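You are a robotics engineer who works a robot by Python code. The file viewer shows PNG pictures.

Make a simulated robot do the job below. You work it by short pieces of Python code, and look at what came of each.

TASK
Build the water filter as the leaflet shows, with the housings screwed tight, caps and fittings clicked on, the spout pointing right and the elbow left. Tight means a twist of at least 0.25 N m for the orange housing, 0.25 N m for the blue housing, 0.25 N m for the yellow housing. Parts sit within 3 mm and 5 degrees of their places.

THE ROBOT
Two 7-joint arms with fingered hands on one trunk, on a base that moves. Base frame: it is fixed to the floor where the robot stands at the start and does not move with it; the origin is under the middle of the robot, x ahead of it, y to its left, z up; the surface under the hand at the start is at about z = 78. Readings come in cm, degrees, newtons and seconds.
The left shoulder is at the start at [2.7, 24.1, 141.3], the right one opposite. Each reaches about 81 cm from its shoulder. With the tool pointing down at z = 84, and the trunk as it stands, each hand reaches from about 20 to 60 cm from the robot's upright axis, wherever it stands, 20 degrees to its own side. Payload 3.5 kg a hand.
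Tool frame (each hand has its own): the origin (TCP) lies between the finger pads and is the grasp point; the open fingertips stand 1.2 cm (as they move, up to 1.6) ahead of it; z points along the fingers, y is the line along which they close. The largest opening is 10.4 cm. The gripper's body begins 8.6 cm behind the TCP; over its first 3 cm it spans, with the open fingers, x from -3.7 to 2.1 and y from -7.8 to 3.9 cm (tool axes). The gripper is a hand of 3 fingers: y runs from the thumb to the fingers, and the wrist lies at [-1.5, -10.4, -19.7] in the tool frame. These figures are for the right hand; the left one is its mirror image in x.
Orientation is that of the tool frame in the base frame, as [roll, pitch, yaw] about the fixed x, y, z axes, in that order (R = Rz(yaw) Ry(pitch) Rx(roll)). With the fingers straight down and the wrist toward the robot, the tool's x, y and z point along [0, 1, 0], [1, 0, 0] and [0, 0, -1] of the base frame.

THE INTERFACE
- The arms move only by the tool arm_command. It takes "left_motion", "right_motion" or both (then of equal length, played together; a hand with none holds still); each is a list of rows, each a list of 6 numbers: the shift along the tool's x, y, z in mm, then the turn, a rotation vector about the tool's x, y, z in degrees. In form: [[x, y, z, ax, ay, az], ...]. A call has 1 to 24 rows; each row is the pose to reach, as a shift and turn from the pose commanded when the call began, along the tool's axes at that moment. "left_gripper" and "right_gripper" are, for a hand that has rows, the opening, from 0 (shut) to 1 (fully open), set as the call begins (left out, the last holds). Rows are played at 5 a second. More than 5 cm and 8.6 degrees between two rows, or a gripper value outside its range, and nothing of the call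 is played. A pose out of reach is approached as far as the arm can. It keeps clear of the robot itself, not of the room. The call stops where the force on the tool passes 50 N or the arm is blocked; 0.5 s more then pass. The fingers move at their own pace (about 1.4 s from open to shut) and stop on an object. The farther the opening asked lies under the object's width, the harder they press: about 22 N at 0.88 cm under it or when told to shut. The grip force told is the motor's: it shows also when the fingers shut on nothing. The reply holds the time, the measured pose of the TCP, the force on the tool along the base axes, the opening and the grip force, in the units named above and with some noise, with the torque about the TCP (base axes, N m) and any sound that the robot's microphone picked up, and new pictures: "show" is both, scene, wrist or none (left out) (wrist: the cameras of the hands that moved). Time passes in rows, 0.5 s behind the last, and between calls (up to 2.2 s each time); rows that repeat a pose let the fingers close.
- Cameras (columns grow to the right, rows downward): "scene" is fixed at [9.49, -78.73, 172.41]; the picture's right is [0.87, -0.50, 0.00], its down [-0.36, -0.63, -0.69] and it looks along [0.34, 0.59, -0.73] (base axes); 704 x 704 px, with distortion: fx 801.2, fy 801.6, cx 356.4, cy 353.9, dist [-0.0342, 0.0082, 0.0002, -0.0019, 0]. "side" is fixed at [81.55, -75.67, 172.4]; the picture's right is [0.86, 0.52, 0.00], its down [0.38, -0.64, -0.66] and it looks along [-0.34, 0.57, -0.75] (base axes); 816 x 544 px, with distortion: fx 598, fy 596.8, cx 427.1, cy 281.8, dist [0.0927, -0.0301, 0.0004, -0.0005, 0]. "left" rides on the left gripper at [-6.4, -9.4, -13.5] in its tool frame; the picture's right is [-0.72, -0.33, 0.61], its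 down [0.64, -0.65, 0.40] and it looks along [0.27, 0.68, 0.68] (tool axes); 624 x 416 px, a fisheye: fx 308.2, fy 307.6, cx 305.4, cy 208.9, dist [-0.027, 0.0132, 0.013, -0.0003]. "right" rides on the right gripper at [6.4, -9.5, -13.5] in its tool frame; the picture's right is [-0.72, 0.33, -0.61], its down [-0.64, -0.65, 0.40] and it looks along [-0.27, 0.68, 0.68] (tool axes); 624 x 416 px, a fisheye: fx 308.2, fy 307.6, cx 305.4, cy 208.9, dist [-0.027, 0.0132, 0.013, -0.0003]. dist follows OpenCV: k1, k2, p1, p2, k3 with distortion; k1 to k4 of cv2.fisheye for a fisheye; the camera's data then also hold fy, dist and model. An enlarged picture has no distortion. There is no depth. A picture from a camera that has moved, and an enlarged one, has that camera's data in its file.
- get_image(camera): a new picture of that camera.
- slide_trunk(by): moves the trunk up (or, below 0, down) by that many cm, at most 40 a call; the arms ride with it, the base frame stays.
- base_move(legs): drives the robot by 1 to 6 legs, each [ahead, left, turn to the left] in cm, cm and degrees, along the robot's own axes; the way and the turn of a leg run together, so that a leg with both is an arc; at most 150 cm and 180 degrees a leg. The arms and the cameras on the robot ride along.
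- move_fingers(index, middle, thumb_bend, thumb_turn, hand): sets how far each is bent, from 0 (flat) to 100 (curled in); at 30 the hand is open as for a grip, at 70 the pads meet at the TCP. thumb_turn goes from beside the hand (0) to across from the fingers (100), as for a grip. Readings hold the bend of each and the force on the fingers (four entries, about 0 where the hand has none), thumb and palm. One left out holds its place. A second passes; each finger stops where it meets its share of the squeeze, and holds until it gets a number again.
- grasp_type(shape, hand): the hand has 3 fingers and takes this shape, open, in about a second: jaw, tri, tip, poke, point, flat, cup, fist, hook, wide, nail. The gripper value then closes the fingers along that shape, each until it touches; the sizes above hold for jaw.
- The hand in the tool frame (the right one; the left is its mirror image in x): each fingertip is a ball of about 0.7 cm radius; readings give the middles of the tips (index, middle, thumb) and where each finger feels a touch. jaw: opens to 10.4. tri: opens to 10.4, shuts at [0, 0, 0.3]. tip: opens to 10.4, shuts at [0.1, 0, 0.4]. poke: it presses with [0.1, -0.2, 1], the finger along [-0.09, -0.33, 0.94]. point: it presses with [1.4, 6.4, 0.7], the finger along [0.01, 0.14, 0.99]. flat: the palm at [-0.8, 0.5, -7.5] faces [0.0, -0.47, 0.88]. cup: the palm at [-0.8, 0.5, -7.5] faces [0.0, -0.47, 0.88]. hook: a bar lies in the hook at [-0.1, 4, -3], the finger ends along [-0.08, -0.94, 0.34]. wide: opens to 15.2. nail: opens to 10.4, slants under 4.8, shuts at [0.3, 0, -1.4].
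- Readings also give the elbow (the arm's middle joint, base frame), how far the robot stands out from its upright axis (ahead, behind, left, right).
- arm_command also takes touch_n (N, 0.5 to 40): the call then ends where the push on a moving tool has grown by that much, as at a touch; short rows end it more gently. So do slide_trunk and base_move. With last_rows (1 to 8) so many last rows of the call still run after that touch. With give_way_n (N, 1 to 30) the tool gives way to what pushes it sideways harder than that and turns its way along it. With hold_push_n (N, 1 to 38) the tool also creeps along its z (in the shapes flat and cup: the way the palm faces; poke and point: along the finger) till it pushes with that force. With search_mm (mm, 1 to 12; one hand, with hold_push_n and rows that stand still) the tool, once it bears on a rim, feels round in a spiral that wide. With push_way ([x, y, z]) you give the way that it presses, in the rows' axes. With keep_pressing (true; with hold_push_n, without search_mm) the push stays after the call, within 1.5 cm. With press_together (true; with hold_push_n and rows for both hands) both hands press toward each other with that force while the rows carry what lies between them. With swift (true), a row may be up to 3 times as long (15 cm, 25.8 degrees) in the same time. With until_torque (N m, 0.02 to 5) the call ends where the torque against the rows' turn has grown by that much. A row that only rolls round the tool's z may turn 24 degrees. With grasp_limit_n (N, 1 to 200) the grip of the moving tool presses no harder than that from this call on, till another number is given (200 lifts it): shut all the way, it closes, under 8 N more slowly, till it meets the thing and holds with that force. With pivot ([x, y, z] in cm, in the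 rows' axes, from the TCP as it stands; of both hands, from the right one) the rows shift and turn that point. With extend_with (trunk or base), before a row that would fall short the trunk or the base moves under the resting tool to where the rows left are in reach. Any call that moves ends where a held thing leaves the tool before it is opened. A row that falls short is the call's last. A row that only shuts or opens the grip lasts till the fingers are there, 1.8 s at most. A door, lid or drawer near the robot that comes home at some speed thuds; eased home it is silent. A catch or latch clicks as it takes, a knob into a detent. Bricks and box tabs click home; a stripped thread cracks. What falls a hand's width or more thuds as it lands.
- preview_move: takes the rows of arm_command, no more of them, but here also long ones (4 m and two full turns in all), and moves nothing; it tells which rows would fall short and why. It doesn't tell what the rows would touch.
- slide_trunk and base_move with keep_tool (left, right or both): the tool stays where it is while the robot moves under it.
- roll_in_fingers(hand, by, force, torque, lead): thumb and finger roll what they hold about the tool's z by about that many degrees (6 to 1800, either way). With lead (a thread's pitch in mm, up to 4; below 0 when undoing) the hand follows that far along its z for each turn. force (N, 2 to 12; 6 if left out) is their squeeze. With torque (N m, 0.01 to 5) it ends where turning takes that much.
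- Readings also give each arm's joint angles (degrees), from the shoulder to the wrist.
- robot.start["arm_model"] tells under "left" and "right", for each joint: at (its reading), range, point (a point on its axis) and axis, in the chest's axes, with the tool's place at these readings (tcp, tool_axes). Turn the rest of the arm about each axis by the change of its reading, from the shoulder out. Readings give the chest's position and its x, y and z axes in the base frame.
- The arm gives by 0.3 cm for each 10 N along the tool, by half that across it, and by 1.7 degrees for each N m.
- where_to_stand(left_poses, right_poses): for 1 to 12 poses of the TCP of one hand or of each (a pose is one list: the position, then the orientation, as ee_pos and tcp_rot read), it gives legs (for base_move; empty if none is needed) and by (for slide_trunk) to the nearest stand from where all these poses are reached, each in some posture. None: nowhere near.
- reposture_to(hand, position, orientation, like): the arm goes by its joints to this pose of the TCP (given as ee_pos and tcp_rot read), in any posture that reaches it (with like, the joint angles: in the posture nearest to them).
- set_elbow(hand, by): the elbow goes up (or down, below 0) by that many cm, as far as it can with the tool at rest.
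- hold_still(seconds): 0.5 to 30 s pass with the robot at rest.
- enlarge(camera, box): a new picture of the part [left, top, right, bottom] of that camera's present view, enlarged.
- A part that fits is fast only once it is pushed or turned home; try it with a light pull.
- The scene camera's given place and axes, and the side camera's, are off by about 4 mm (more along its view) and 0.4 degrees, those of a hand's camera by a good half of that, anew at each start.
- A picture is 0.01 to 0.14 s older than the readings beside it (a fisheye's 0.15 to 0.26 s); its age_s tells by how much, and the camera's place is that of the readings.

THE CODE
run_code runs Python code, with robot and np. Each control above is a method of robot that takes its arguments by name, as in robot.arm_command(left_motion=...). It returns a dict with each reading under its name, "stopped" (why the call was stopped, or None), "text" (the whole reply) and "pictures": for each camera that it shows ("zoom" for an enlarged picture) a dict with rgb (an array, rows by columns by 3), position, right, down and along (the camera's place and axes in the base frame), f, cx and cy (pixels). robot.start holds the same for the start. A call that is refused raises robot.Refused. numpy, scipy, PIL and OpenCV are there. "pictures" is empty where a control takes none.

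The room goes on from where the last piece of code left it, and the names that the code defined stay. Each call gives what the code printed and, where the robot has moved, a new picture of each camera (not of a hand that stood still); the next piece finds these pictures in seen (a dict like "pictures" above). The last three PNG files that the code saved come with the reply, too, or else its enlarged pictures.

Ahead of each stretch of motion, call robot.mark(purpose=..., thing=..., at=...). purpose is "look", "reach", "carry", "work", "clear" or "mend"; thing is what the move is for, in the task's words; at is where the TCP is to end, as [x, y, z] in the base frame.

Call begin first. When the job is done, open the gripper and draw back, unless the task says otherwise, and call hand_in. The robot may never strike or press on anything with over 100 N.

Request:
begin()

```text
The code runs in /workdir/runs/start0.
t: 0.0
left_ee_pos: [46.28, 6.7, 120.24]
left_tcp_rot: [-179.9, 0.0, 90.0]
left_contact_force: [0.1, -0.3, 0.4]
left_wrist_torque: [0.03, -0.06, -0.02]
left_opening: 10.38
left_grasp_force: 0.1
left_shape: jaw
left_bend: [30.0, 30.0, 30.0, 97.0]
left_finger forces: [0.1, 0.0, 0.0, 0.0, 0.0, 0.1]
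left_fingertips: [[-0.56, 5.81, 0.25], [1.09, 5.88, 0.38], [-0.07, -5.88, 0.2]]
left_joint angles: [40.8, 1.4, -33.4, 113.2, 2.9, -114.7, 34.6]
left_elbow: [23.96, 23.28, 119.55]
right_ee_pos: [42.79, -28.5, 107.78]
right_tcp_rot: [179.9, 0.1, 90.1]
right_contact_force: [1.1, -0.2, -0.7]
right_wrist_torque: [-0.03, -0.01, 0.04]
right_opening: 10.37
right_grasp_force: 0.0
right_shape: jaw
right_bend: [30.0, 30.0, 30.0, 97.0]
right_finger forces: [0.1, 0.0, 0.1, 0.1, 0.1, 0.0]
right_fingertips: [[0.56, 5.8, 0.22], [-1.09, 5.88, 0.39], [-0.01, -5.89, 0.2]]
right_joint angles: [7.8, 29.7, -7.0, 121.8, 21.3, -85.7, 20.6]
right_elbow: [8.77, -38.93, 115.52]
trunk travel left (down, up): [-50.8, 24.6]
robot x, y, heading: [0.58, -0.14, -0.1]
stands out: [54.0, 24.0, 30.5, 45.7]
chest position: [0.79, -0.04, 141.39]
chest axes: [[0.9998, 0.0, -0.0207], [0.0, 1.0, 0.0], [0.0207, 0.0, 0.9998]]
at 0 s; pictures: scene, right, left, side
```

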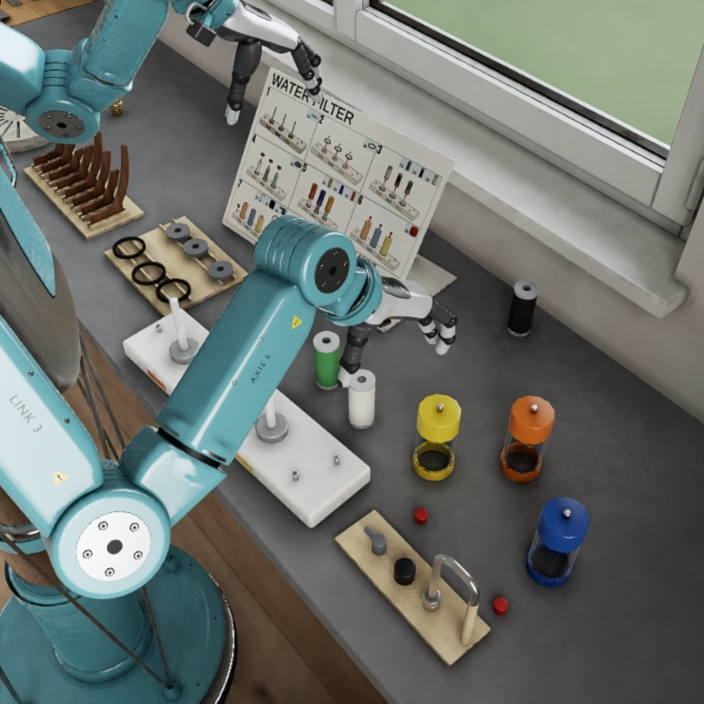

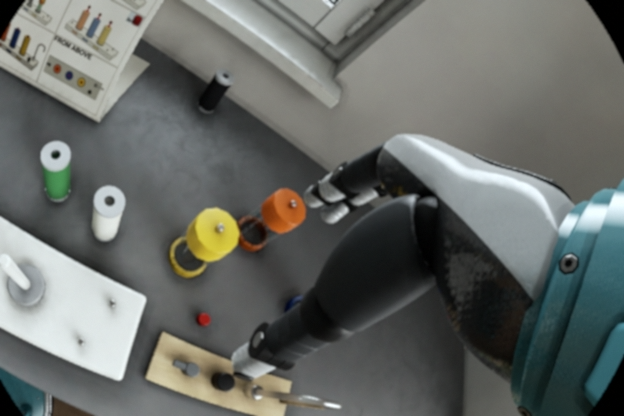

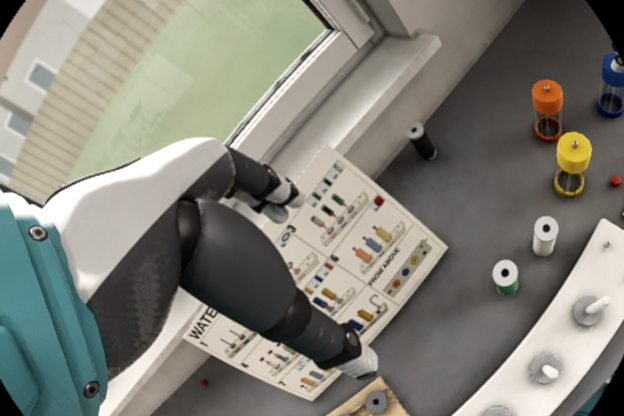

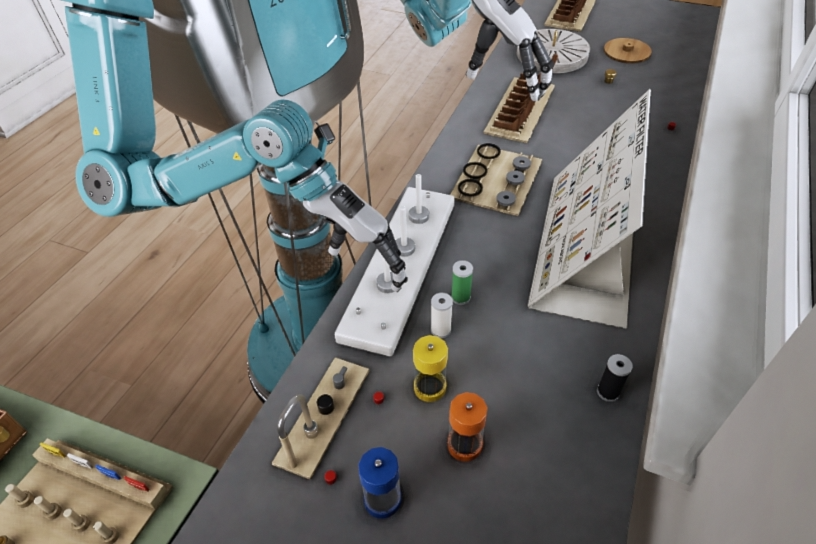

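```python
from PIL import Image
import cv2, json
def save(p,name):
    Image.fromarray(p['rgb']).save(name)
r=robot.enlarge(camera='scene',box=[215,55,465,305])
print(r['text'])
p=r['pictures']['zoom']; print(p.keys(), p['rgb'].shape)
save(p,'leaf.png')
print(robot.start.keys())
print(robot.start['arm_model'])
```

```text
2.80 times; it has an f, cx and cy of its own
dict_keys(['position', 'right', 'down', 'along', 'f', 'cx', 'cy', 'age_s', 'rgb']) (704, 704, 3)
dict_keys(['stopped', 'text', 't', 'left_ee_pos', 'left_tcp_rot', 'left_contact_force', 'left_wrist_torque', 'left_opening', 'left_grasp_force', 'left_shape', 'left_bend', 'left_finger forces', 'left_fingertips', 'left_joint angles', 'left_elbow', 'right_ee_pos', 'right_tcp_rot', 'right_contact_force', 'right_wrist_torque', 'right_opening', 'right_grasp_force', 'right_shape', 'right_bend', 'right_finger forces', 'right_fingertips', 'right_joint angles', 'right_elbow', 'trunk travel left (down, up)', 'robot x, y, heading', 'stands out', 'chest position', 'chest axes', 'pictures', 'arm_model'])
{'left': {'at': [40.83, 1.42, -33.4, 113.22, 2.9, -114.68, 34.56], 'range': [[-66.0, 170.0], [-23.0, 147.0], [-147.0, 147.0], [2.0, 144.0], [-164.0, 164.0], [-115.0, 115.0], [-172.0, 172.0]], 'point': [[2.0, 17.35, 0.0], [2.0, 24.05, 0.0], [7.91, 24.28, -6.84], [23.56, 23.22, -21.27], [28.95, 18.07, -15.62], [35.22, 8.31, -0.66], [38.62, 8.31, -4.98]], 'axis': [[0.0, -1.0, 0.0], [0.7566, 0.0, 0.6539], [-0.6537, -0.0248, 0.7564], [-0.403, -0.8346, -0.3756], [-0.3309, 0.5155, -0.7904], [-0.4456, -0.8237, -0.3507], [-0.6176, -0.0007, 0.7865]], 'slides': [False, False, False, False, False, False, False], 'tcp': [46.06, 6.81, -20.17], 'tool_axes': [[-0.0006, 1.0, 0.0004], [0.9998, 0.0006, 0.02], [0.02, 0.0004, -0.9998]]}, 'right':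 {'at': [7.82, 29.69, -6.98, 121.82, 21.34, -85.68, 20.57], 'range': [[-66.0, 170.0], [-23.0, 147.0], [-147.0, 147.0], [2.0, 144.0], [-164.0, 164.0], [-115.0, 115.0], [-172.0, 172.0]], 'point': [[2.0, -17.35, 0.0], [2.0, -24.05, 0.0], [3.07, -28.53, -7.79], [8.41, -38.69, -25.74], [17.15, -36.61, -23.11], [31.92, -29.97, -13.31], [35.32, -29.97, -17.63]], 'axis': [[0.0, -1.0, 0.0], [-0.9907, 0.0, -0.1361], [0.1182, -0.4954, -0.8606], [0.0535, -0.8622, 0.5037], [0.7802, 0.3509, 0.5179], [0.2766, -0.936, 0.2176], [0.6183, 0.0, -0.786]], 'slides': [False, False, False, False, False, False, False], 'tcp': [42.77, -28.46, -32.81], 'tool_axes': [[-0.0005, 1.0, -0.0004], [0.9998, 0.0005, 0.0207], [0.0207, -0.0004, -0.9998]]}}
at 0 s; pictures: leaf.png
```

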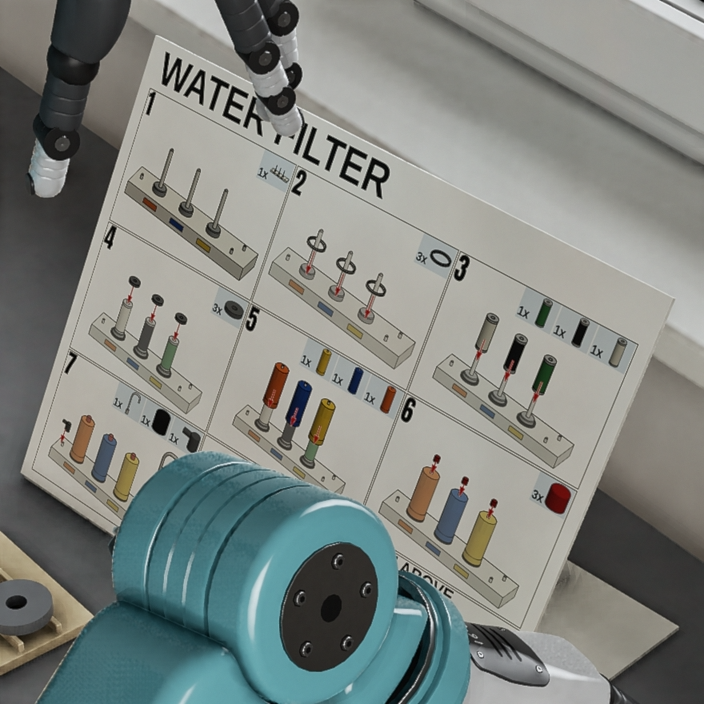

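```python
Z={}
def zoom(cam,box,name=None):
    r=robot.enlarge(camera=cam,box=[int(b) for b in box])
    p=r['pictures']['zoom']
    if name:
        save(p,name+'.png'); Z[name]=p
    return p
zoom('scene',[240,80,360,200],'l1')
zoom('scene',[340,135,460,255],'l2')
zoom('scene',[215,125,345,255],'l3')
```

```text
at 0 s; pictures: l1.png, l2.png, l3.png
```

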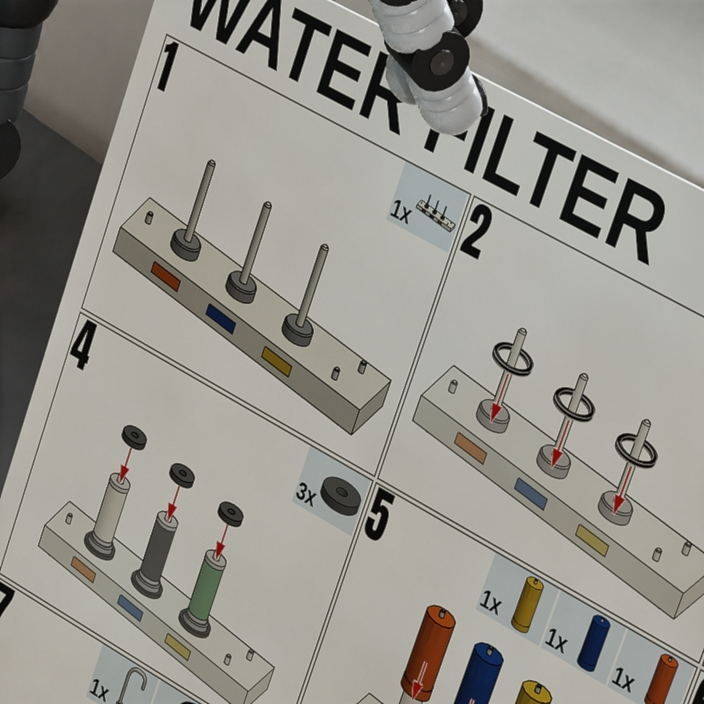

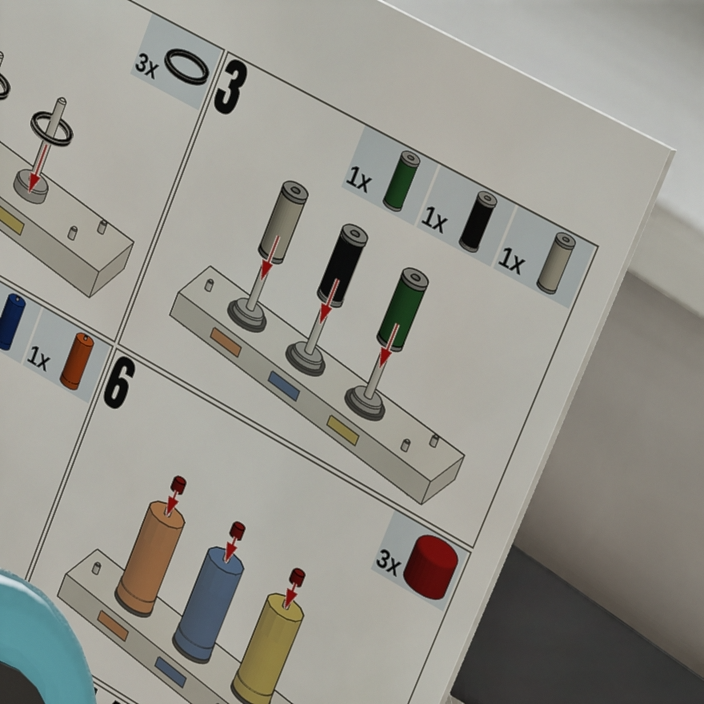

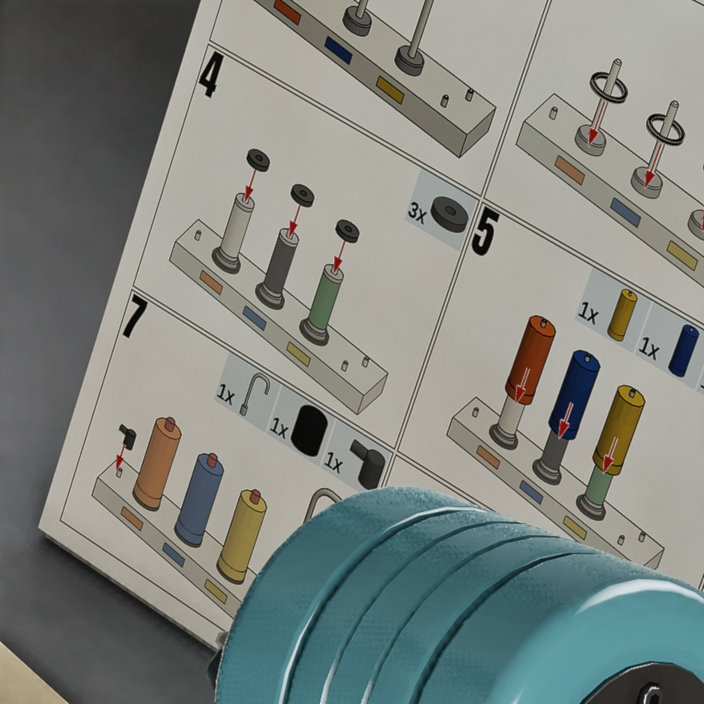

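```python
zoom('left',[300,200,460,360],'l4')
zoom('right',[0,0,170,130],'l5')
zoom('side',[520,150,660,320],'l6')
```

```text
at 0 s; pictures: l4.png, l5.png, l6.png
```

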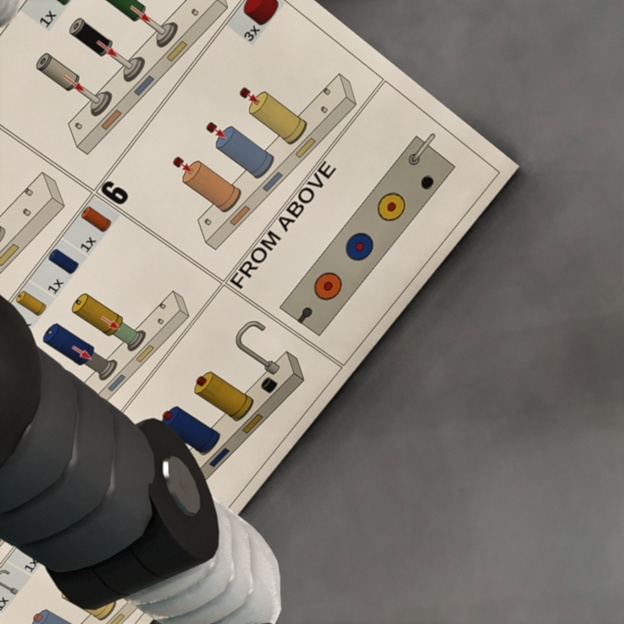

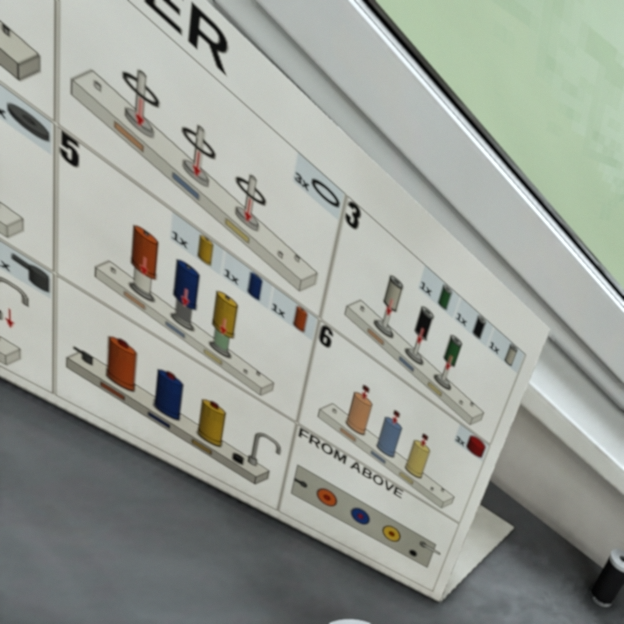

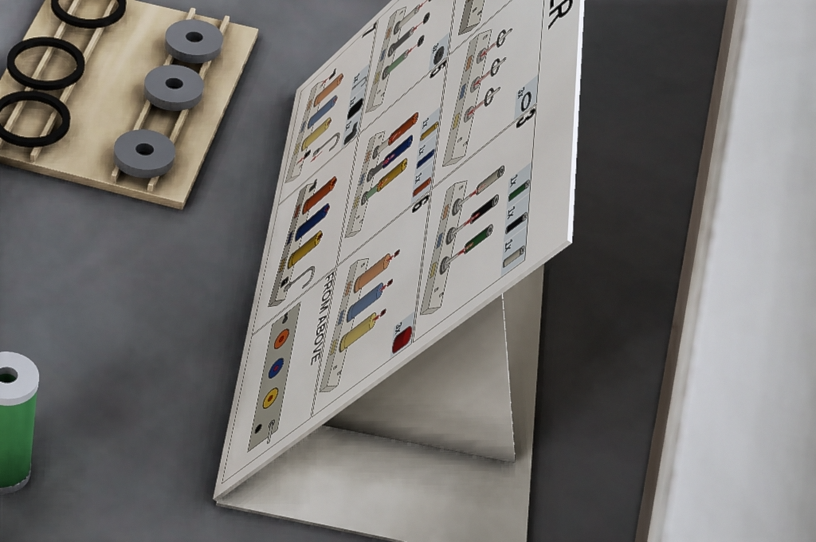

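```python
zoom('scene',[100,200,260,360],'a1')
zoom('scene',[320,490,530,700],'a2')
zoom('scene',[395,380,615,600],'a3')
```

```text
at 0 s; pictures: a1.png, a2.png, a3.png
```

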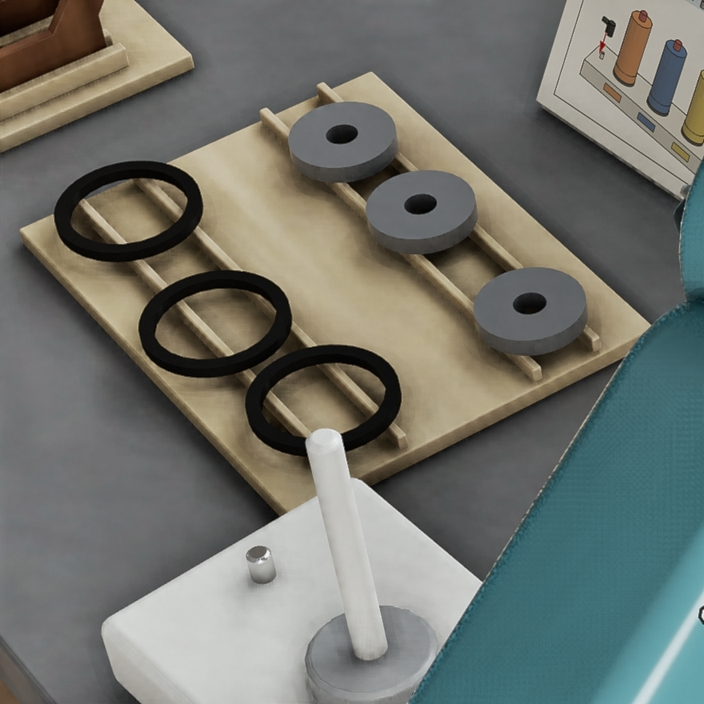

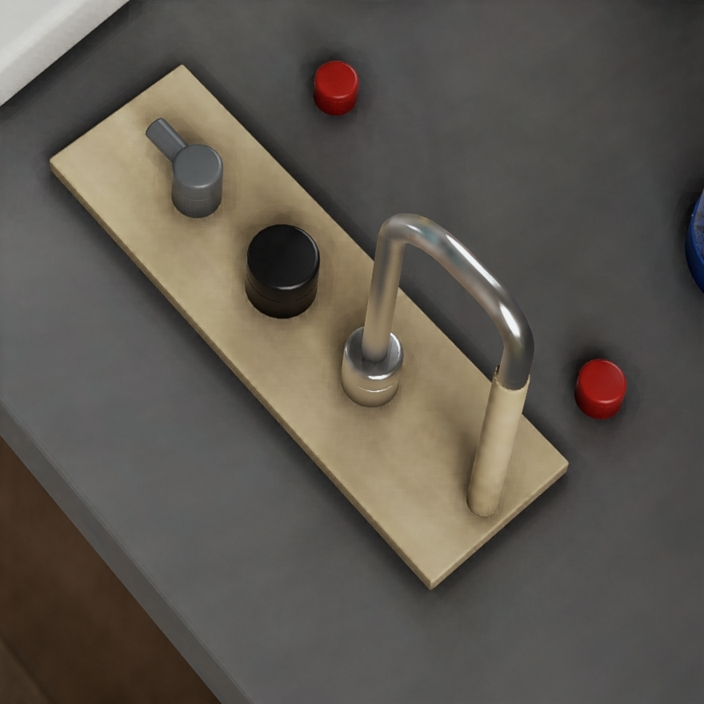

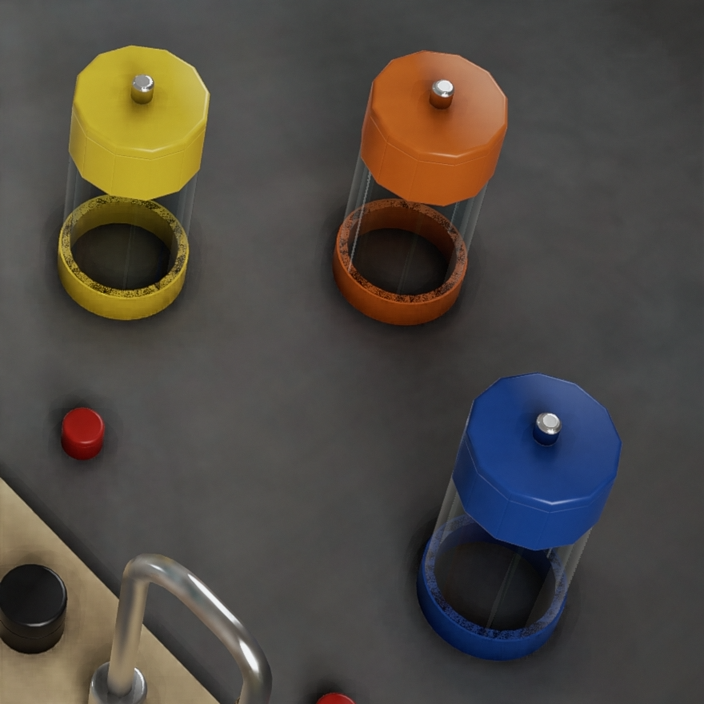

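```python
zoom('side',[400,130,560,237],'b1')
zoom('side',[250,350,460,490],'b2')
zoom('side',[300,165,590,360],'b3')
```

```text
at 0 s; pictures: b1.png, b2.png, b3.png
```

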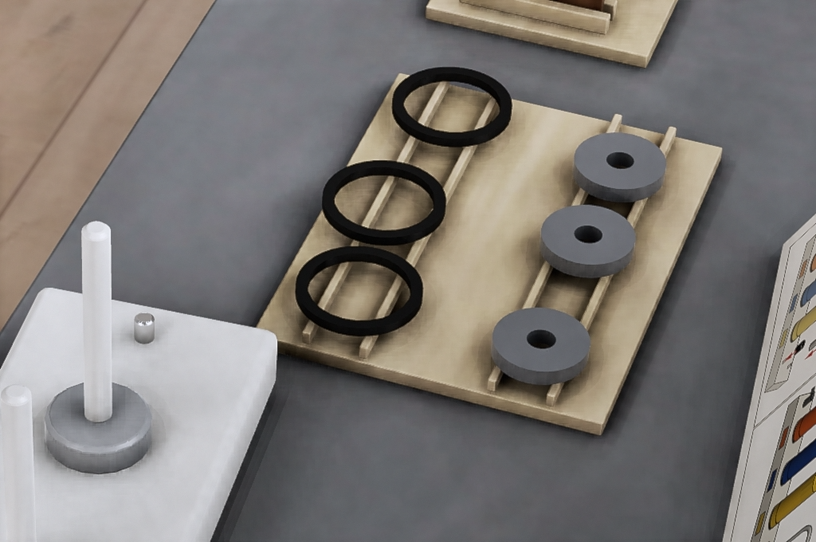

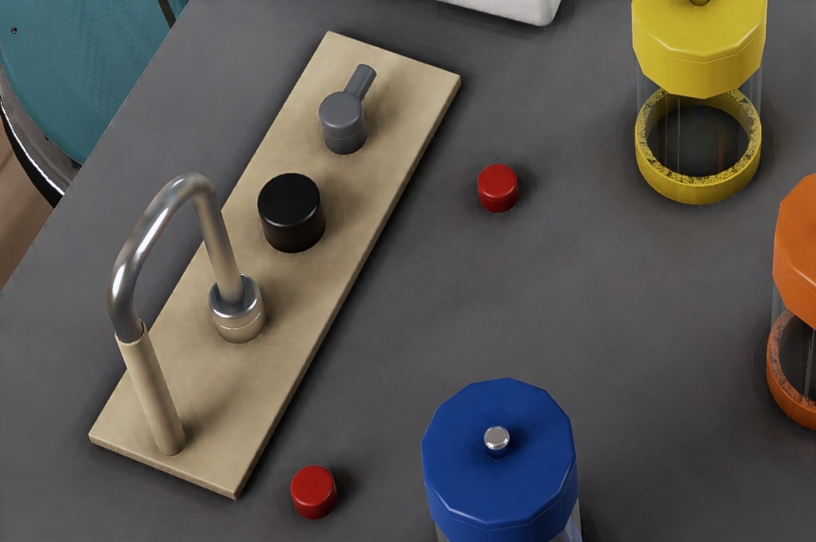

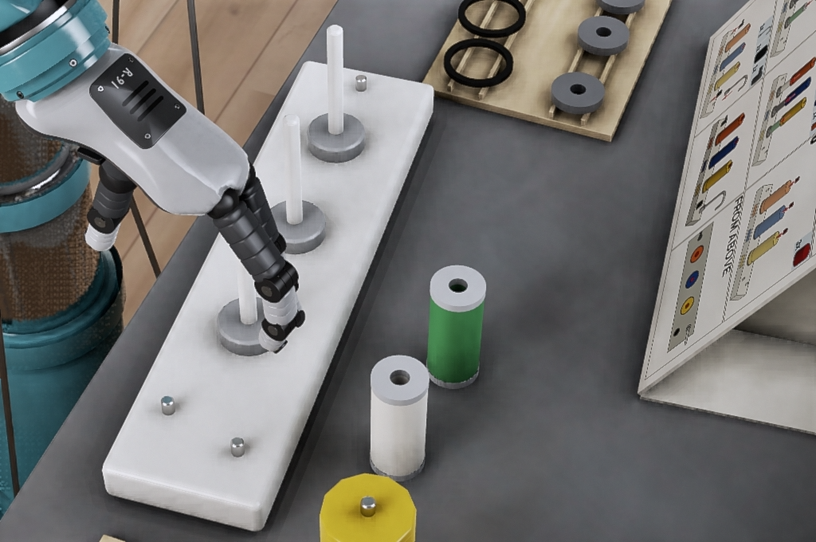

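```python
zoom('side',[570,30,750,150],'c1')
zoom('left',[160,340,250,416],'c2')
zoom('side',[560,320,700,413],'c3')
```

```text
at 0 s; pictures: c1.png, c2.png, c3.png
```

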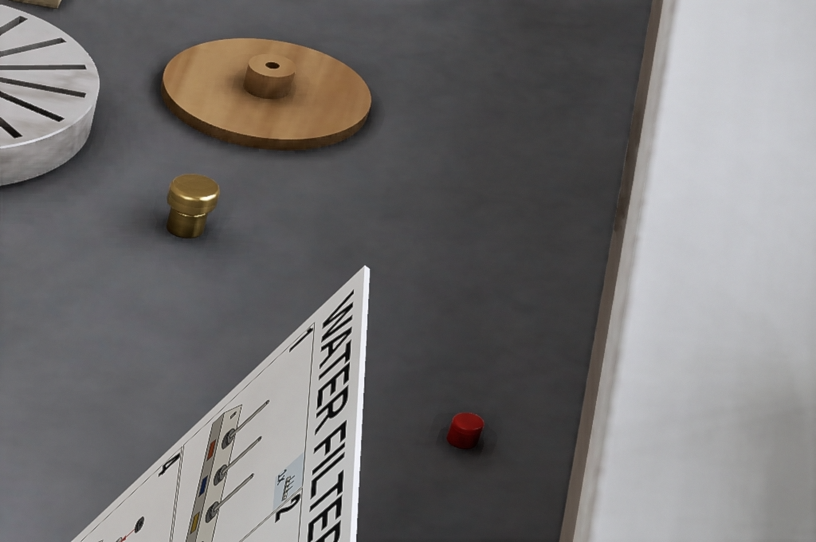

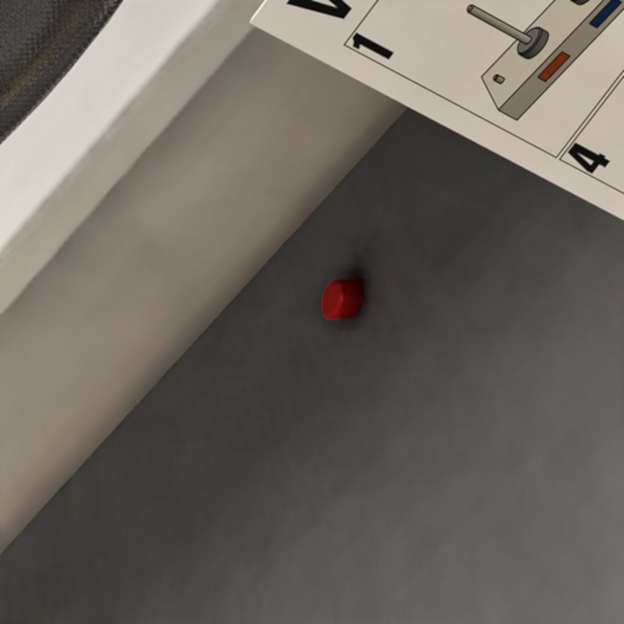

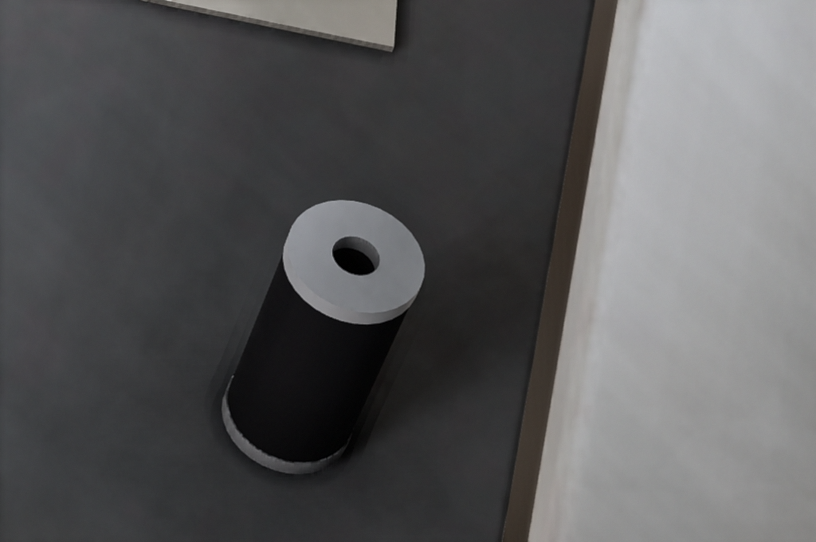

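```python
from scipy.spatial.transform import Rotation as Rot
from scipy.optimize import least_squares
np.set_printoptions(precision=2,suppress=True,linewidth=160)
for k,p in robot.start['pictures'].items():
    print(k,{a:b for a,b in p.items() if a!='rgb'})
print({a:b for a,b in Z['a1'].items() if a!='rgb'})
def camR(p): return np.array([p['right'],p['down'],p['along']],float)
def ray(p,uv):
    u,v=uv
    if p.get('dist') is not None and len(p['dist'])>0:
        K=np.array([[p['f'],0,p['cx']],[0,p.get('fy',p['f']),p['cy']],[0,0,1.]])
        pt=np.array([[[u,v]]],float)
        if len(p['dist'])==4: q=cv2.fisheye.undistortPoints(pt,K,np.array(p['dist'],float))[0,0]
        else: q=cv2.undistortPoints(pt,K,np.array(p['dist'],float))[0,0]
        d=np.array([q[0],q[1],1])
    else:
        d=np.array([(u-p['cx'])/p['f'],(v-p['cy'])/p['f'],1])
    d=camR(p).T@d
    return np.array(p['position'],float), d/np.linalg.norm(d)
def proj(p,X):
    X=np.atleast_2d(np.array(X,float))
    c=(X-np.array(p['position']))@camR(p).T
    if p.get('dist') is not None and len(p['dist'])>0:
        K=np.array([[p['f'],0,p['cx']],[0,p.get('fy',p['f']),p['cy']],[0,0,1.]])
        if len(p['dist'])==4: q=cv2.fisheye.projectPoints(c[None],np.zeros(3),np.zeros(3),K,np.array(p['dist'],float))[0][0]
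        else: q=cv2.projectPoints(c,np.zeros(3),np.zeros(3),K,np.array(p['dist'],float))[0][:,0]
    else:
        q=np.stack([c[:,0]/c[:,2]*p['f']+p['cx'],c[:,1]/c[:,2]*p['f']+p['cy']],1)
    return q if len(q)>1 else q[0]
def tri(*obs):
    A=np.zeros((3,3));b=np.zeros(3);rs=[]
    for p,uv in obs:
        o,d=ray(p,uv);M=np.eye(3)-np.outer(d,d);A+=M;b+=M@o;rs.append((o,M))
    X=np.linalg.solve(A,b)
    return X,[round(float(np.linalg.norm(M@(X-o))),2) for o,M in rs]
def onz(p,uv,z):
    o,d=ray(p,uv);return o+d*(z-o[2])/d[2]
T={
'disc_far':[('a1',(342,133)),('b1',(620,160))],
'disc_mid':[('a1',(420,204)),('b1',(588,234))],
'disc_near':[('a1',(529,303)),('b1',(541,339))],
'ring_far':[('a1',(128,207)),('b1',(451,103))],
'ring_mid':[('a1',(215,319)),('b1',(384,199))],
'ring_near':[('a1',(323,396)),('b1',(359,286))],
'rod1':[('a1',(324,438)),('b1',(96,228))],
'stubL':[('a1',(259,553)),('b1',(144,319))],
'elbow':[('a2',(197,165)),('b2',(341,108))],
'blackcap':[('a2',(282,255)),('b2',(290,199))],
'red1':[('a2',(336,78)),('b2',(497,180))],
'red2':[('a2',(602,382)),('b2',(313,486))],
'bluepin':[('a3',(548,422)),('b2',(496,437))],
'yelpin':[('a3',(143,82)),('b3',(367,503))],
'tray_c':[('a2',(431,581)),('b2',(89,435))],
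'tray_c2':[('a2',(568,463)),('b2',(235,493))],
}
for k,v in T.items():
    print(k,*tri(*[(Z[n],uv) for n,uv in v]))
```

```text
scene {'position': array([  9.49, -78.73, 172.41]), 'right': array([ 0.87, -0.5 ,  0.  ]), 'down': array([-0.36, -0.63, -0.69]), 'along': array([ 0.34,  0.59, -0.73]), 'f': 801.2, 'cx': 356.4, 'cy': 353.9, 'fy': 801.6, 'dist': array([-0.03,  0.01,  0.  , -0.  ,  0.  ]), 'model': 'radial', 'age_s': 0.089}
right {'position': array([ 33.32, -22.17, 121.21]), 'right': array([ 0.33, -0.72,  0.61]), 'down': array([-0.65, -0.64, -0.4 ]), 'along': array([ 0.68, -0.27, -0.68]), 'f': 308.2, 'cx': 305.4, 'cy': 208.9, 'fy': 307.6, 'dist': array([-0.03,  0.01,  0.01, -0.  ]), 'model': 'fisheye', 'age_s': 0.215}
left {'position': array([ 37.03,   0.34, 133.78]), 'right': array([-0.33, -0.72, -0.61]), 'down': array([-0.65,  0.64, -0.4 ]), 'along': array([ 0.68,  0.27, -0.68]), 'f': 308.2, 'cx': 305.4, 'cy': 208.9, 'fy': 307.6, 'dist': array([-0.03,  0.01,  0.01, -0.  ]), 'model': 'fisheye', 'age_s': 0.232}
side {'position': array([ 81.55, -75.67, 172.4 ]), 'right': array([0.86, 0.52, 0.  ]), 'down': array([ 0.38, -0.64, -0.66]), 'along': array([-0.34,  0.57, -0.75]), 'f': 598.0, 'cx': 427.1, 'cy': 281.8, 'fy': 596.8, 'dist': array([ 0.09, -0.03,  0.  , -0.  ,  0.  ]), 'model': 'radial', 'age_s': 0.104}
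{'position': array([  9.49, -78.73, 172.41]), 'right': array([ 0.87, -0.5 ,  0.  ]), 'down': array([-0.36, -0.63, -0.69]), 'along': array([ 0.34,  0.59, -0.73]), 'f': 3509.8, 'cx': 1126.1, 'cy': 676.7, 'age_s': 0.089}
disc_far [39.35 39.86 80.97] [0.3, 0.3]
disc_mid [40.45 33.94 80.89] [0.3, 0.3]
disc_near [41.88 25.95 80.87] [0.27, 0.27]
ring_far [30.03 40.04 80.68] [0.33, 0.33]
ring_mid [30.74 31.58 80.64] [0.31, 0.31]
ring_near [32.82 25.14 80.67] [0.33, 0.33]
rod1 [28.79  8.43 93.74] [0.32, 0.32]
stubL [27.07 15.15 83.42] [0.28, 0.28]
elbow [ 38.24 -34.22  81.69] [0.15, 0.15]
blackcap [ 39.07 -39.09  81.6 ] [0.11, 0.11]
red1 [ 45.71 -32.78  79.88] [0.11, 0.11]
red2 [ 47.23 -48.56  79.69] [0.08, 0.08]
bluepin [ 56.17 -47.02  91.39] [0.05, 0.05]
yelpin [ 52.25 -26.03  91.48] [0.11, 0.11]
tray_c [ 37.65 -51.48  79.31] [0.04, 0.04]
tray_c2 [ 44.46 -50.32  79.2 ] [0.07, 0.07]
at 0 s; pictures: none, as the robot has not moved
```

```python
from PIL import ImageDraw
S=dict(robot.start)
def Rof(rpy): return Rot.from_euler('xyz',rpy,degrees=True).as_matrix()
def pose(h,s=None):
    s=s or S
    return np.array(s[h+'_ee_pos'],float),Rof(s[h+'_tcp_rot'])
RAW={}
def raw(cam):
    r=robot.get_image(camera=cam); p=r['pictures'][cam]; RAW[cam]=p; tag(p,cam,p); return p
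MOUNT={}
def tag(p,cam,rawp):
    p['cam']=cam
    p['Rc']=camR(rawp).T.copy()   # nominal camera axes as columns
    return p
def zat(cam,X,half=4.0,fresh=False):
    p=raw(cam) if (fresh or cam not in RAW) else RAW[cam]
    uv=cproj(p,X); dist=np.linalg.norm(np.array(X)-p['position'])
    h=max(half/dist*p['f'],12)
    H,W=p['rgb'].shape[:2]
    box=[uv[0]-h,uv[1]-h,uv[0]+h,uv[1]+h]
    if box[0]<0: box[2]-=box[0];box[0]=0
    if box[1]<0: box[3]-=box[1];box[1]=0
    if box[2]>W: box[0]-=box[2]-W;box[2]=W
    if box[3]>H: box[1]-=box[3]-H;box[3]=H
    box=[int(round(max(b,0))) for b in box]
    q=robot.enlarge(camera=cam,box=box)['pictures']['zoom']
    return tag(q,cam,p)
CAL={c:np.zeros(6) for c in ['scene','side','left','right']}
def corr(p,cal=None):
    c=(cal or CAL)[p['cam']]; Rc=p['Rc']
    dR=Rc@Rot.from_rotvec(np.radians(c[3:])).as_matrix()@Rc.T
    q={k:v for k,v in p.items()}
    q['position']=np.array(p['position'])+Rc@c[:3]
    for k in ['right','down','along']: q[k]=dR@np.array(p[k])
    return q
def cproj(p,X): return proj(corr(p),X)
def cray(p,uv): return ray(corr(p),uv)
def ctri(*obs): return tri(*[(corr(p),uv) for p,uv in obs])
def conz(p,uv,z): return onz(corr(p),uv,z)
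M={}
def montage(name,ps,cols=3,size=400,marks=None):
    rows=(len(ps)+cols-1)//cols
    im=Image.new('RGB',(cols*size,rows*size)); tiles=[]
    for i,p in enumerate(ps):
        H,W=p['rgb'].shape[:2]; m=min(H,W); x0=(W-m)//2; y0=(H-m)//2
        t=Image.fromarray(p['rgb'][y0:y0+m,x0:x0+m]).resize((size,size),Image.LANCZOS)
        ox,oy=(i%cols)*size,(i//cols)*size
        d=ImageDraw.Draw(t); d.text((3,3),'%d %s'%(i,p.get('cam','')),fill=(255,0,255))
        if marks is not None:
            for X in (marks[i] if isinstance(marks,dict) else marks):
                X=np.atleast_2d(X); uv=np.atleast_2d(cproj(p,X)); uv=(uv-[x0,y0]+.5)*size/m-.5
                if len(X)==1:
                    u,v=uv[0]; d.line([u-5,v,u+5,v],fill=(0,255,0)); d.line([u,v-5,u,v+5],fill=(0,255,0))
                else:
                    for u,v in uv: d.point((u,v),fill=(0,255,0)); d.point((u+1,v),fill=(255,0,255))
        im.paste(t,(ox,oy)); tiles.append((p,ox,oy,x0,y0,m/size))
    im.save(name+'.png'); M[name]=(tiles,size,cols)
def mp(name,u,v):
    tiles,size,cols=M[name]; p,ox,oy,x0,y0,s=tiles[int(v//size)*cols+int(u//size)]
    return p,((u-ox+.5)*s-.5+x0,(v-oy+.5)*s-.5+y0)
for c in CAL: raw(c)
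pts=[(52.25,-26,91.5),(56.2,-47,91.4),(45.7,-32.8,79.9)]
montage('m1',[zat(c,X,4) for X in pts for c in ['scene','side','left','right']],cols=4,size=300)
o=conz(RAW['side'],(383,325),83.4);o2=conz(RAW['side'],(358,311),83.4);g=conz(RAW['side'],(462,267),87);w=conz(RAW['side'],(441,299),87)
print(o,o2,g,w)
montage('m2',[zat(c,X,5) for X in [(o+o2)/2,g,w] for c in ['scene','side','left','right']],cols=4,size=300)
k=conz(RAW['side'],(619,364),87); org=conz(RAW['side'],(468,407),91.4);print(k,org)
montage('m3',[zat(c,X,4) for X in [k,org,(41.9,26,80.9)] for c in ['scene','side','left','right']],cols=4,size=300)
```

```text
[ 39.29 -21.34  83.4 ] [ 33.33 -20.99  83.4 ] [46.27 -3.72 87.  ] [ 46.86 -12.91  87.  ]
[79.75 -9.82 87.  ] [ 62.94 -32.61  91.4 ]
at 0 s; pictures: m1.png, m2.png, m3.png
```

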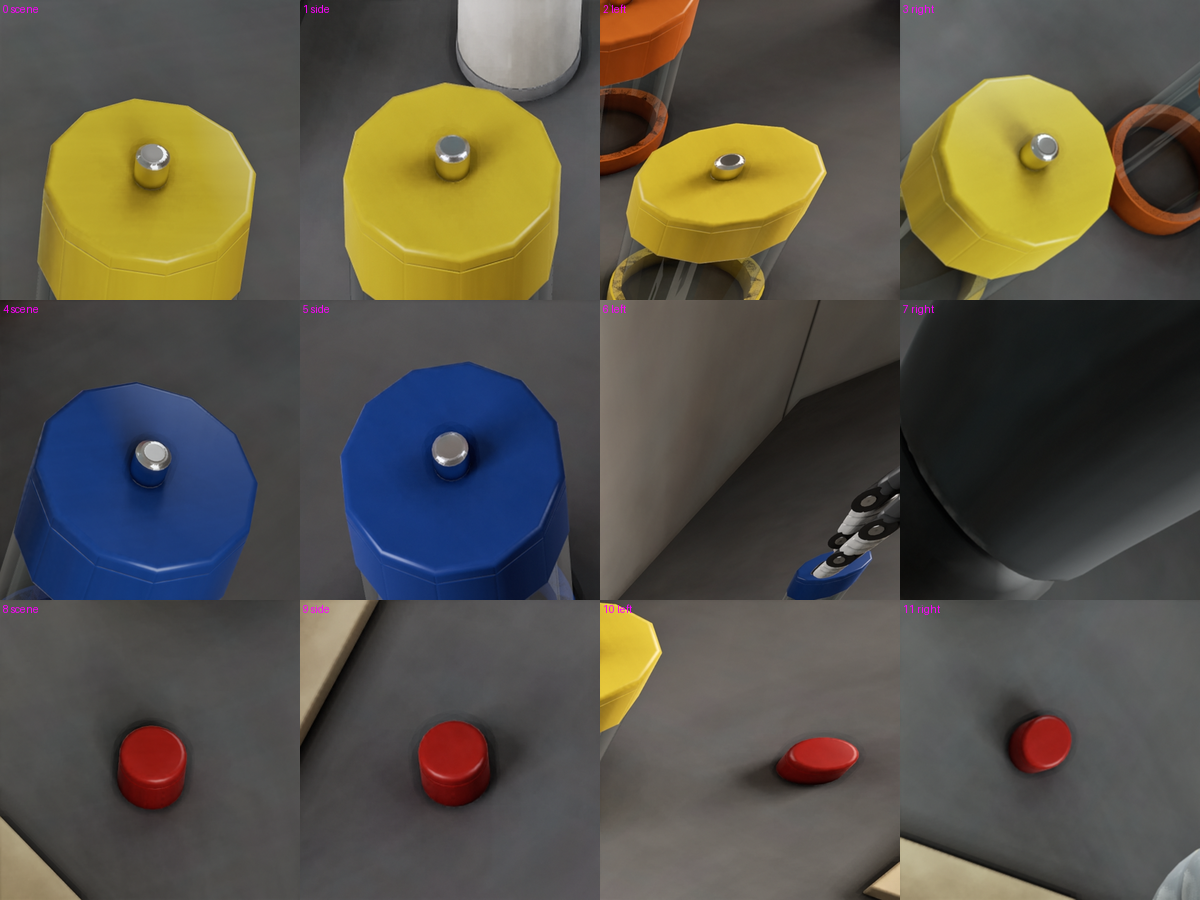

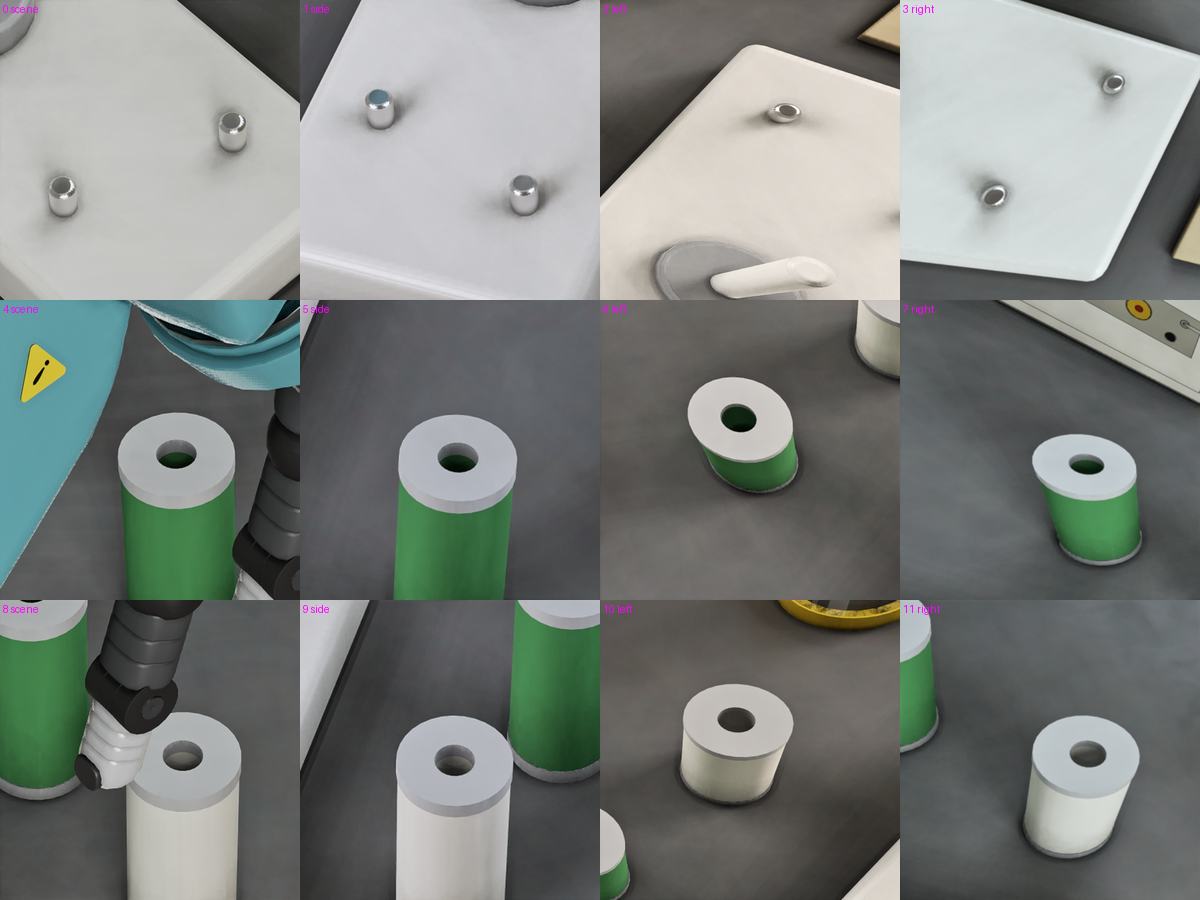

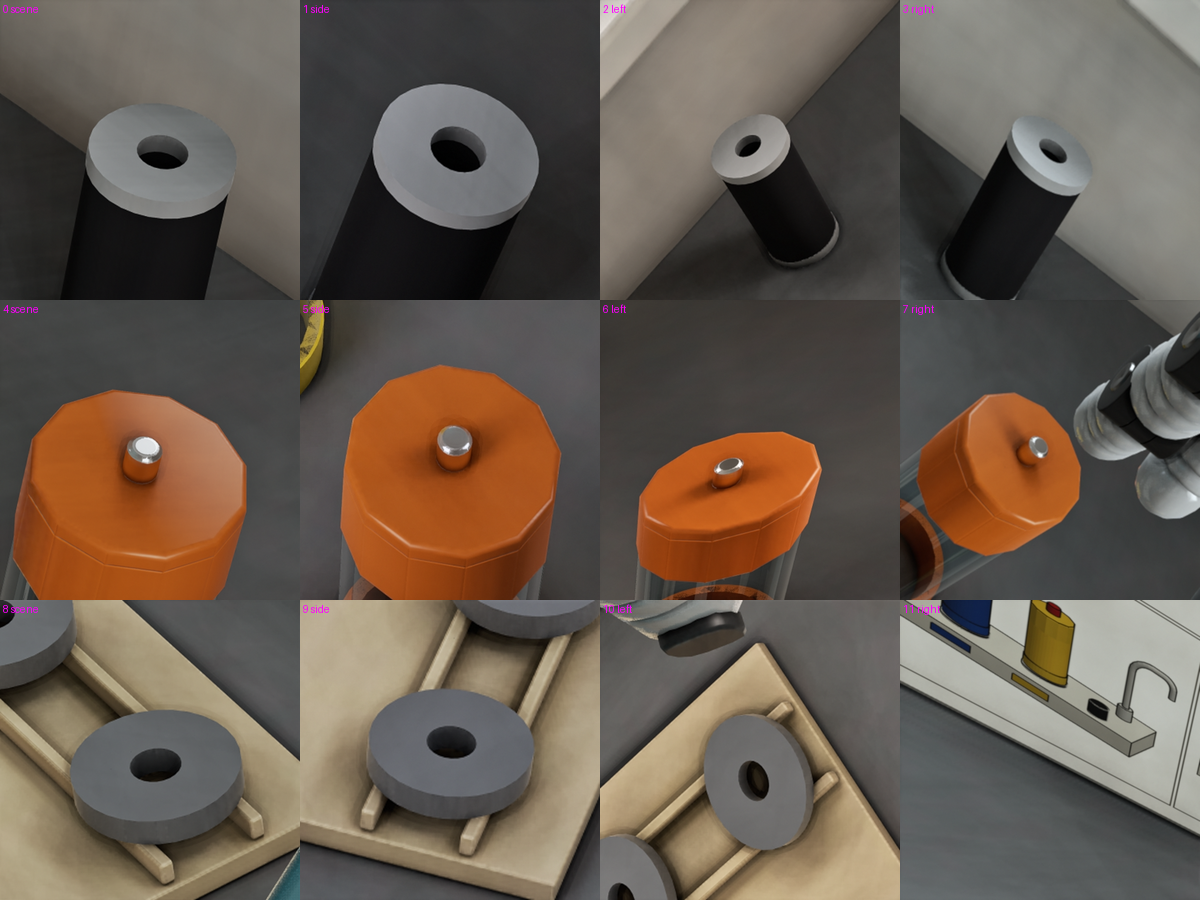

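```python
OBS={}
def ob(name,mn,*uvs):
    for uv in uvs: OBS.setdefault(name,[]).append(mp(mn,*uv))
ob('yel','m1',(152,153),(453,145),(731,160),(1046,147))
ob('blu','m1',(154,452),(450,445))
ob('red1','m1',(153,753),(453,749),(824,753),(1048,741))
ob('stubF','m2',(232,121),(524,184),(787,110),(1116,83))
ob('stubN','m2',(62,185),(378,98),(994,195))
ob('green','m2',(176,454),(457,457),(738,418),(1086,464))
ob('white','m2',(182,755),(454,760),(736,719),(1087,754))
ob('black','m3',(162,152),(458,149),(748,146),(1053,151))
ob('org','m3',(146,445),(455,438),(730,464),(1039,446))
ob('disc3','m3',(155,765),(451,742),(753,780))
for k,v in T.items():
    if k in('disc_near','bluepin','yelpin','red1') or k.startswith('ring'): continue
    OBS[k]=[(tag(Z[n],'scene' if n[0]=='a' else 'side',RAW['scene' if n[0]=='a' else 'side']),uv) for n,uv in v]
PRI={'scene':[.3,.3,.6,.3,.3,.3],'side':[.3,.3,.6,.3,.3,.3],'left':[.16,.16,.3,.16,.16,.16],'right':[.16,.16,.3,.16,.16,.16]}
KNOWN={}
SAMEZ=[['yel','blu','org'],['green','white','black'],['stubF','stubN','stubL'],['disc3','disc_mid','disc_far'],['red1','red2'],['tray_c','tray_c2']]
PT={}
def bundle(verbose=True):
    names=[n for n in OBS if len(OBS[n])>=2 or n in KNOWN]
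    cams=list(CAL)
    rays={n:[(p['cam'],p['Rc'],*ray(p,uv)) for p,uv in OBS[n]] for n in names}
    X0=[KNOWN[n][0] if n in KNOWN else ctri(*OBS[n])[0] for n in names]
    x0=np.concatenate([np.concatenate([CAL[c] for c in cams]),np.ravel(X0)])
    def res(x,detail=False):
        cal={c:x[6*i:6*i+6] for i,c in enumerate(cams)}; dR={c:Rot.from_rotvec(np.radians(cal[c][3:])).as_matrix() for c in cams}
        P=dict(zip(names,x[24:].reshape(-1,3))); r=[];det={}
        for c in cams: r.append(cal[c]/PRI[c])
        for n in names:
            for c,Rc,o,d in rays[n]:
                o2=o+Rc@cal[c][:3]; d2=Rc@dR[c]@Rc.T@d; v=P[n]-o2; e=v-d2*(v@d2)
                dist=np.linalg.norm(v)
                sig=0.035 if c in('scene','side') else 0.035+dist*0.0012
                r.append(e/sig); det.setdefault(n,[]).append((c[:2],round(float(np.linalg.norm(e)),2)))
            if n in KNOWN: r.append((P[n]-KNOWN[n][0])/KNOWN[n][1])
        for g in SAMEZ:
            g=[n for n in g if n in P]
            if len(g)>1:
                z=np.array([P[n][2] for n in g]); r.append((z-z.mean())/0.02)
        return (det,P,cal) if detail else np.concatenate(r)
    s=least_squares(res,x0,loss='soft_l1')
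    det,P,cal=res(s.x,True)
    for c in cams: CAL[c]=cal[c].copy()
    PT.update(P)
    if verbose:
        for c in cams: print(c,CAL[c])
        for n in names: print(n,P[n],det[n])
bundle()
r1=PT['rod1']; 
rods=[r1,r1+np.array([2.2,-10,0]),r1+np.array([4.4,-20,0])]
montage('m4',[zat(c,X,4) for X in rods for c in ['scene','side','left','right']],cols=4,size=300)
rc=conz(RAW['side'],(671,125),79.8);print(rc)
montage('m5',[zat(c,rc,3) for c in ['side','left']]+[zat(c,PT['stubL'],4) for c in ['scene','side','left']]+[zat('left',PT['disc_mid'],5)],cols=3,size=400)
```

```text
scene [ 0.07 -0.09 -0.22 -0.04 -0.09 -0.08]
side [-0.13 -0.01  0.49 -0.19  0.04 -0.2 ]
left [-0.04  0.06 -0.03 -0.04 -0.02  0.01]
right [ 0.05  0.01  0.29 -0.05  0.11  0.04]
yel [ 52.29 -25.94  91.33] [('sc', 0.02), ('si', 0.01), ('le', 0.02), ('ri', 0.03)]
blu [ 56.28 -47.01  91.33] [('sc', 0.03), ('si', 0.02)]
red1 [ 45.79 -32.72  79.45] [('sc', 0.03), ('si', 0.02), ('le', 0.03), ('ri', 0.06)]
stubF [ 39.23 -21.16  82.88] [('sc', 0.02), ('si', 0.02), ('le', 0.01), ('ri', 0.08)]
stubN [ 33.11 -20.67  82.89] [('sc', 0.03), ('si', 0.02), ('ri', 0.03)]
green [46.72 -4.44 87.14] [('sc', 0.03), ('si', 0.01), ('le', 0.01), ('ri', 0.04)]
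white [ 47.44 -13.72  87.14] [('sc', 0.02), ('si', 0.01), ('le', 0.05), ('ri', 0.03)]
black [ 79.86 -10.05  87.14] [('sc', 0.02), ('si', 0.01), ('le', 0.02), ('ri', 0.03)]
org [ 62.95 -32.36  91.33] [('sc', 0.04), ('si', 0.02), ('le', 0.04), ('ri', 0.07)]
disc3 [41.76 26.09 80.44] [('sc', 0.02), ('si', 0.01), ('le', 0.02)]
disc_far [39.18 40.12 80.44] [('sc', 0.03), ('si', 0.02)]
disc_mid [40.3  34.12 80.44] [('sc', 0.02), ('si', 0.01)]
rod1 [28.67  8.57 93.29] [('sc', 0.03), ('si', 0.03)]
stubL [26.93 15.36 82.88] [('sc', 0.02), ('si', 0.02)]
elbow [ 38.29 -34.15  81.25] [('sc', 0.03), ('si', 0.02)]
blackcap [ 39.14 -39.03  81.17] [('sc', 0.02), ('si', 0.01)]
red2 [ 47.34 -48.56  79.44] [('sc', 0.04), ('si', 0.03)]
tray_c [ 37.74 -51.44  78.83] [('sc', 0.03), ('si', 0.03)]
tray_c2 [ 44.57 -50.29  78.83] [('sc', 0.02), ('si', 0.01)]
[65.61 74.7  79.8 ]
at 0 s; pictures: m4.png, m5.png
```

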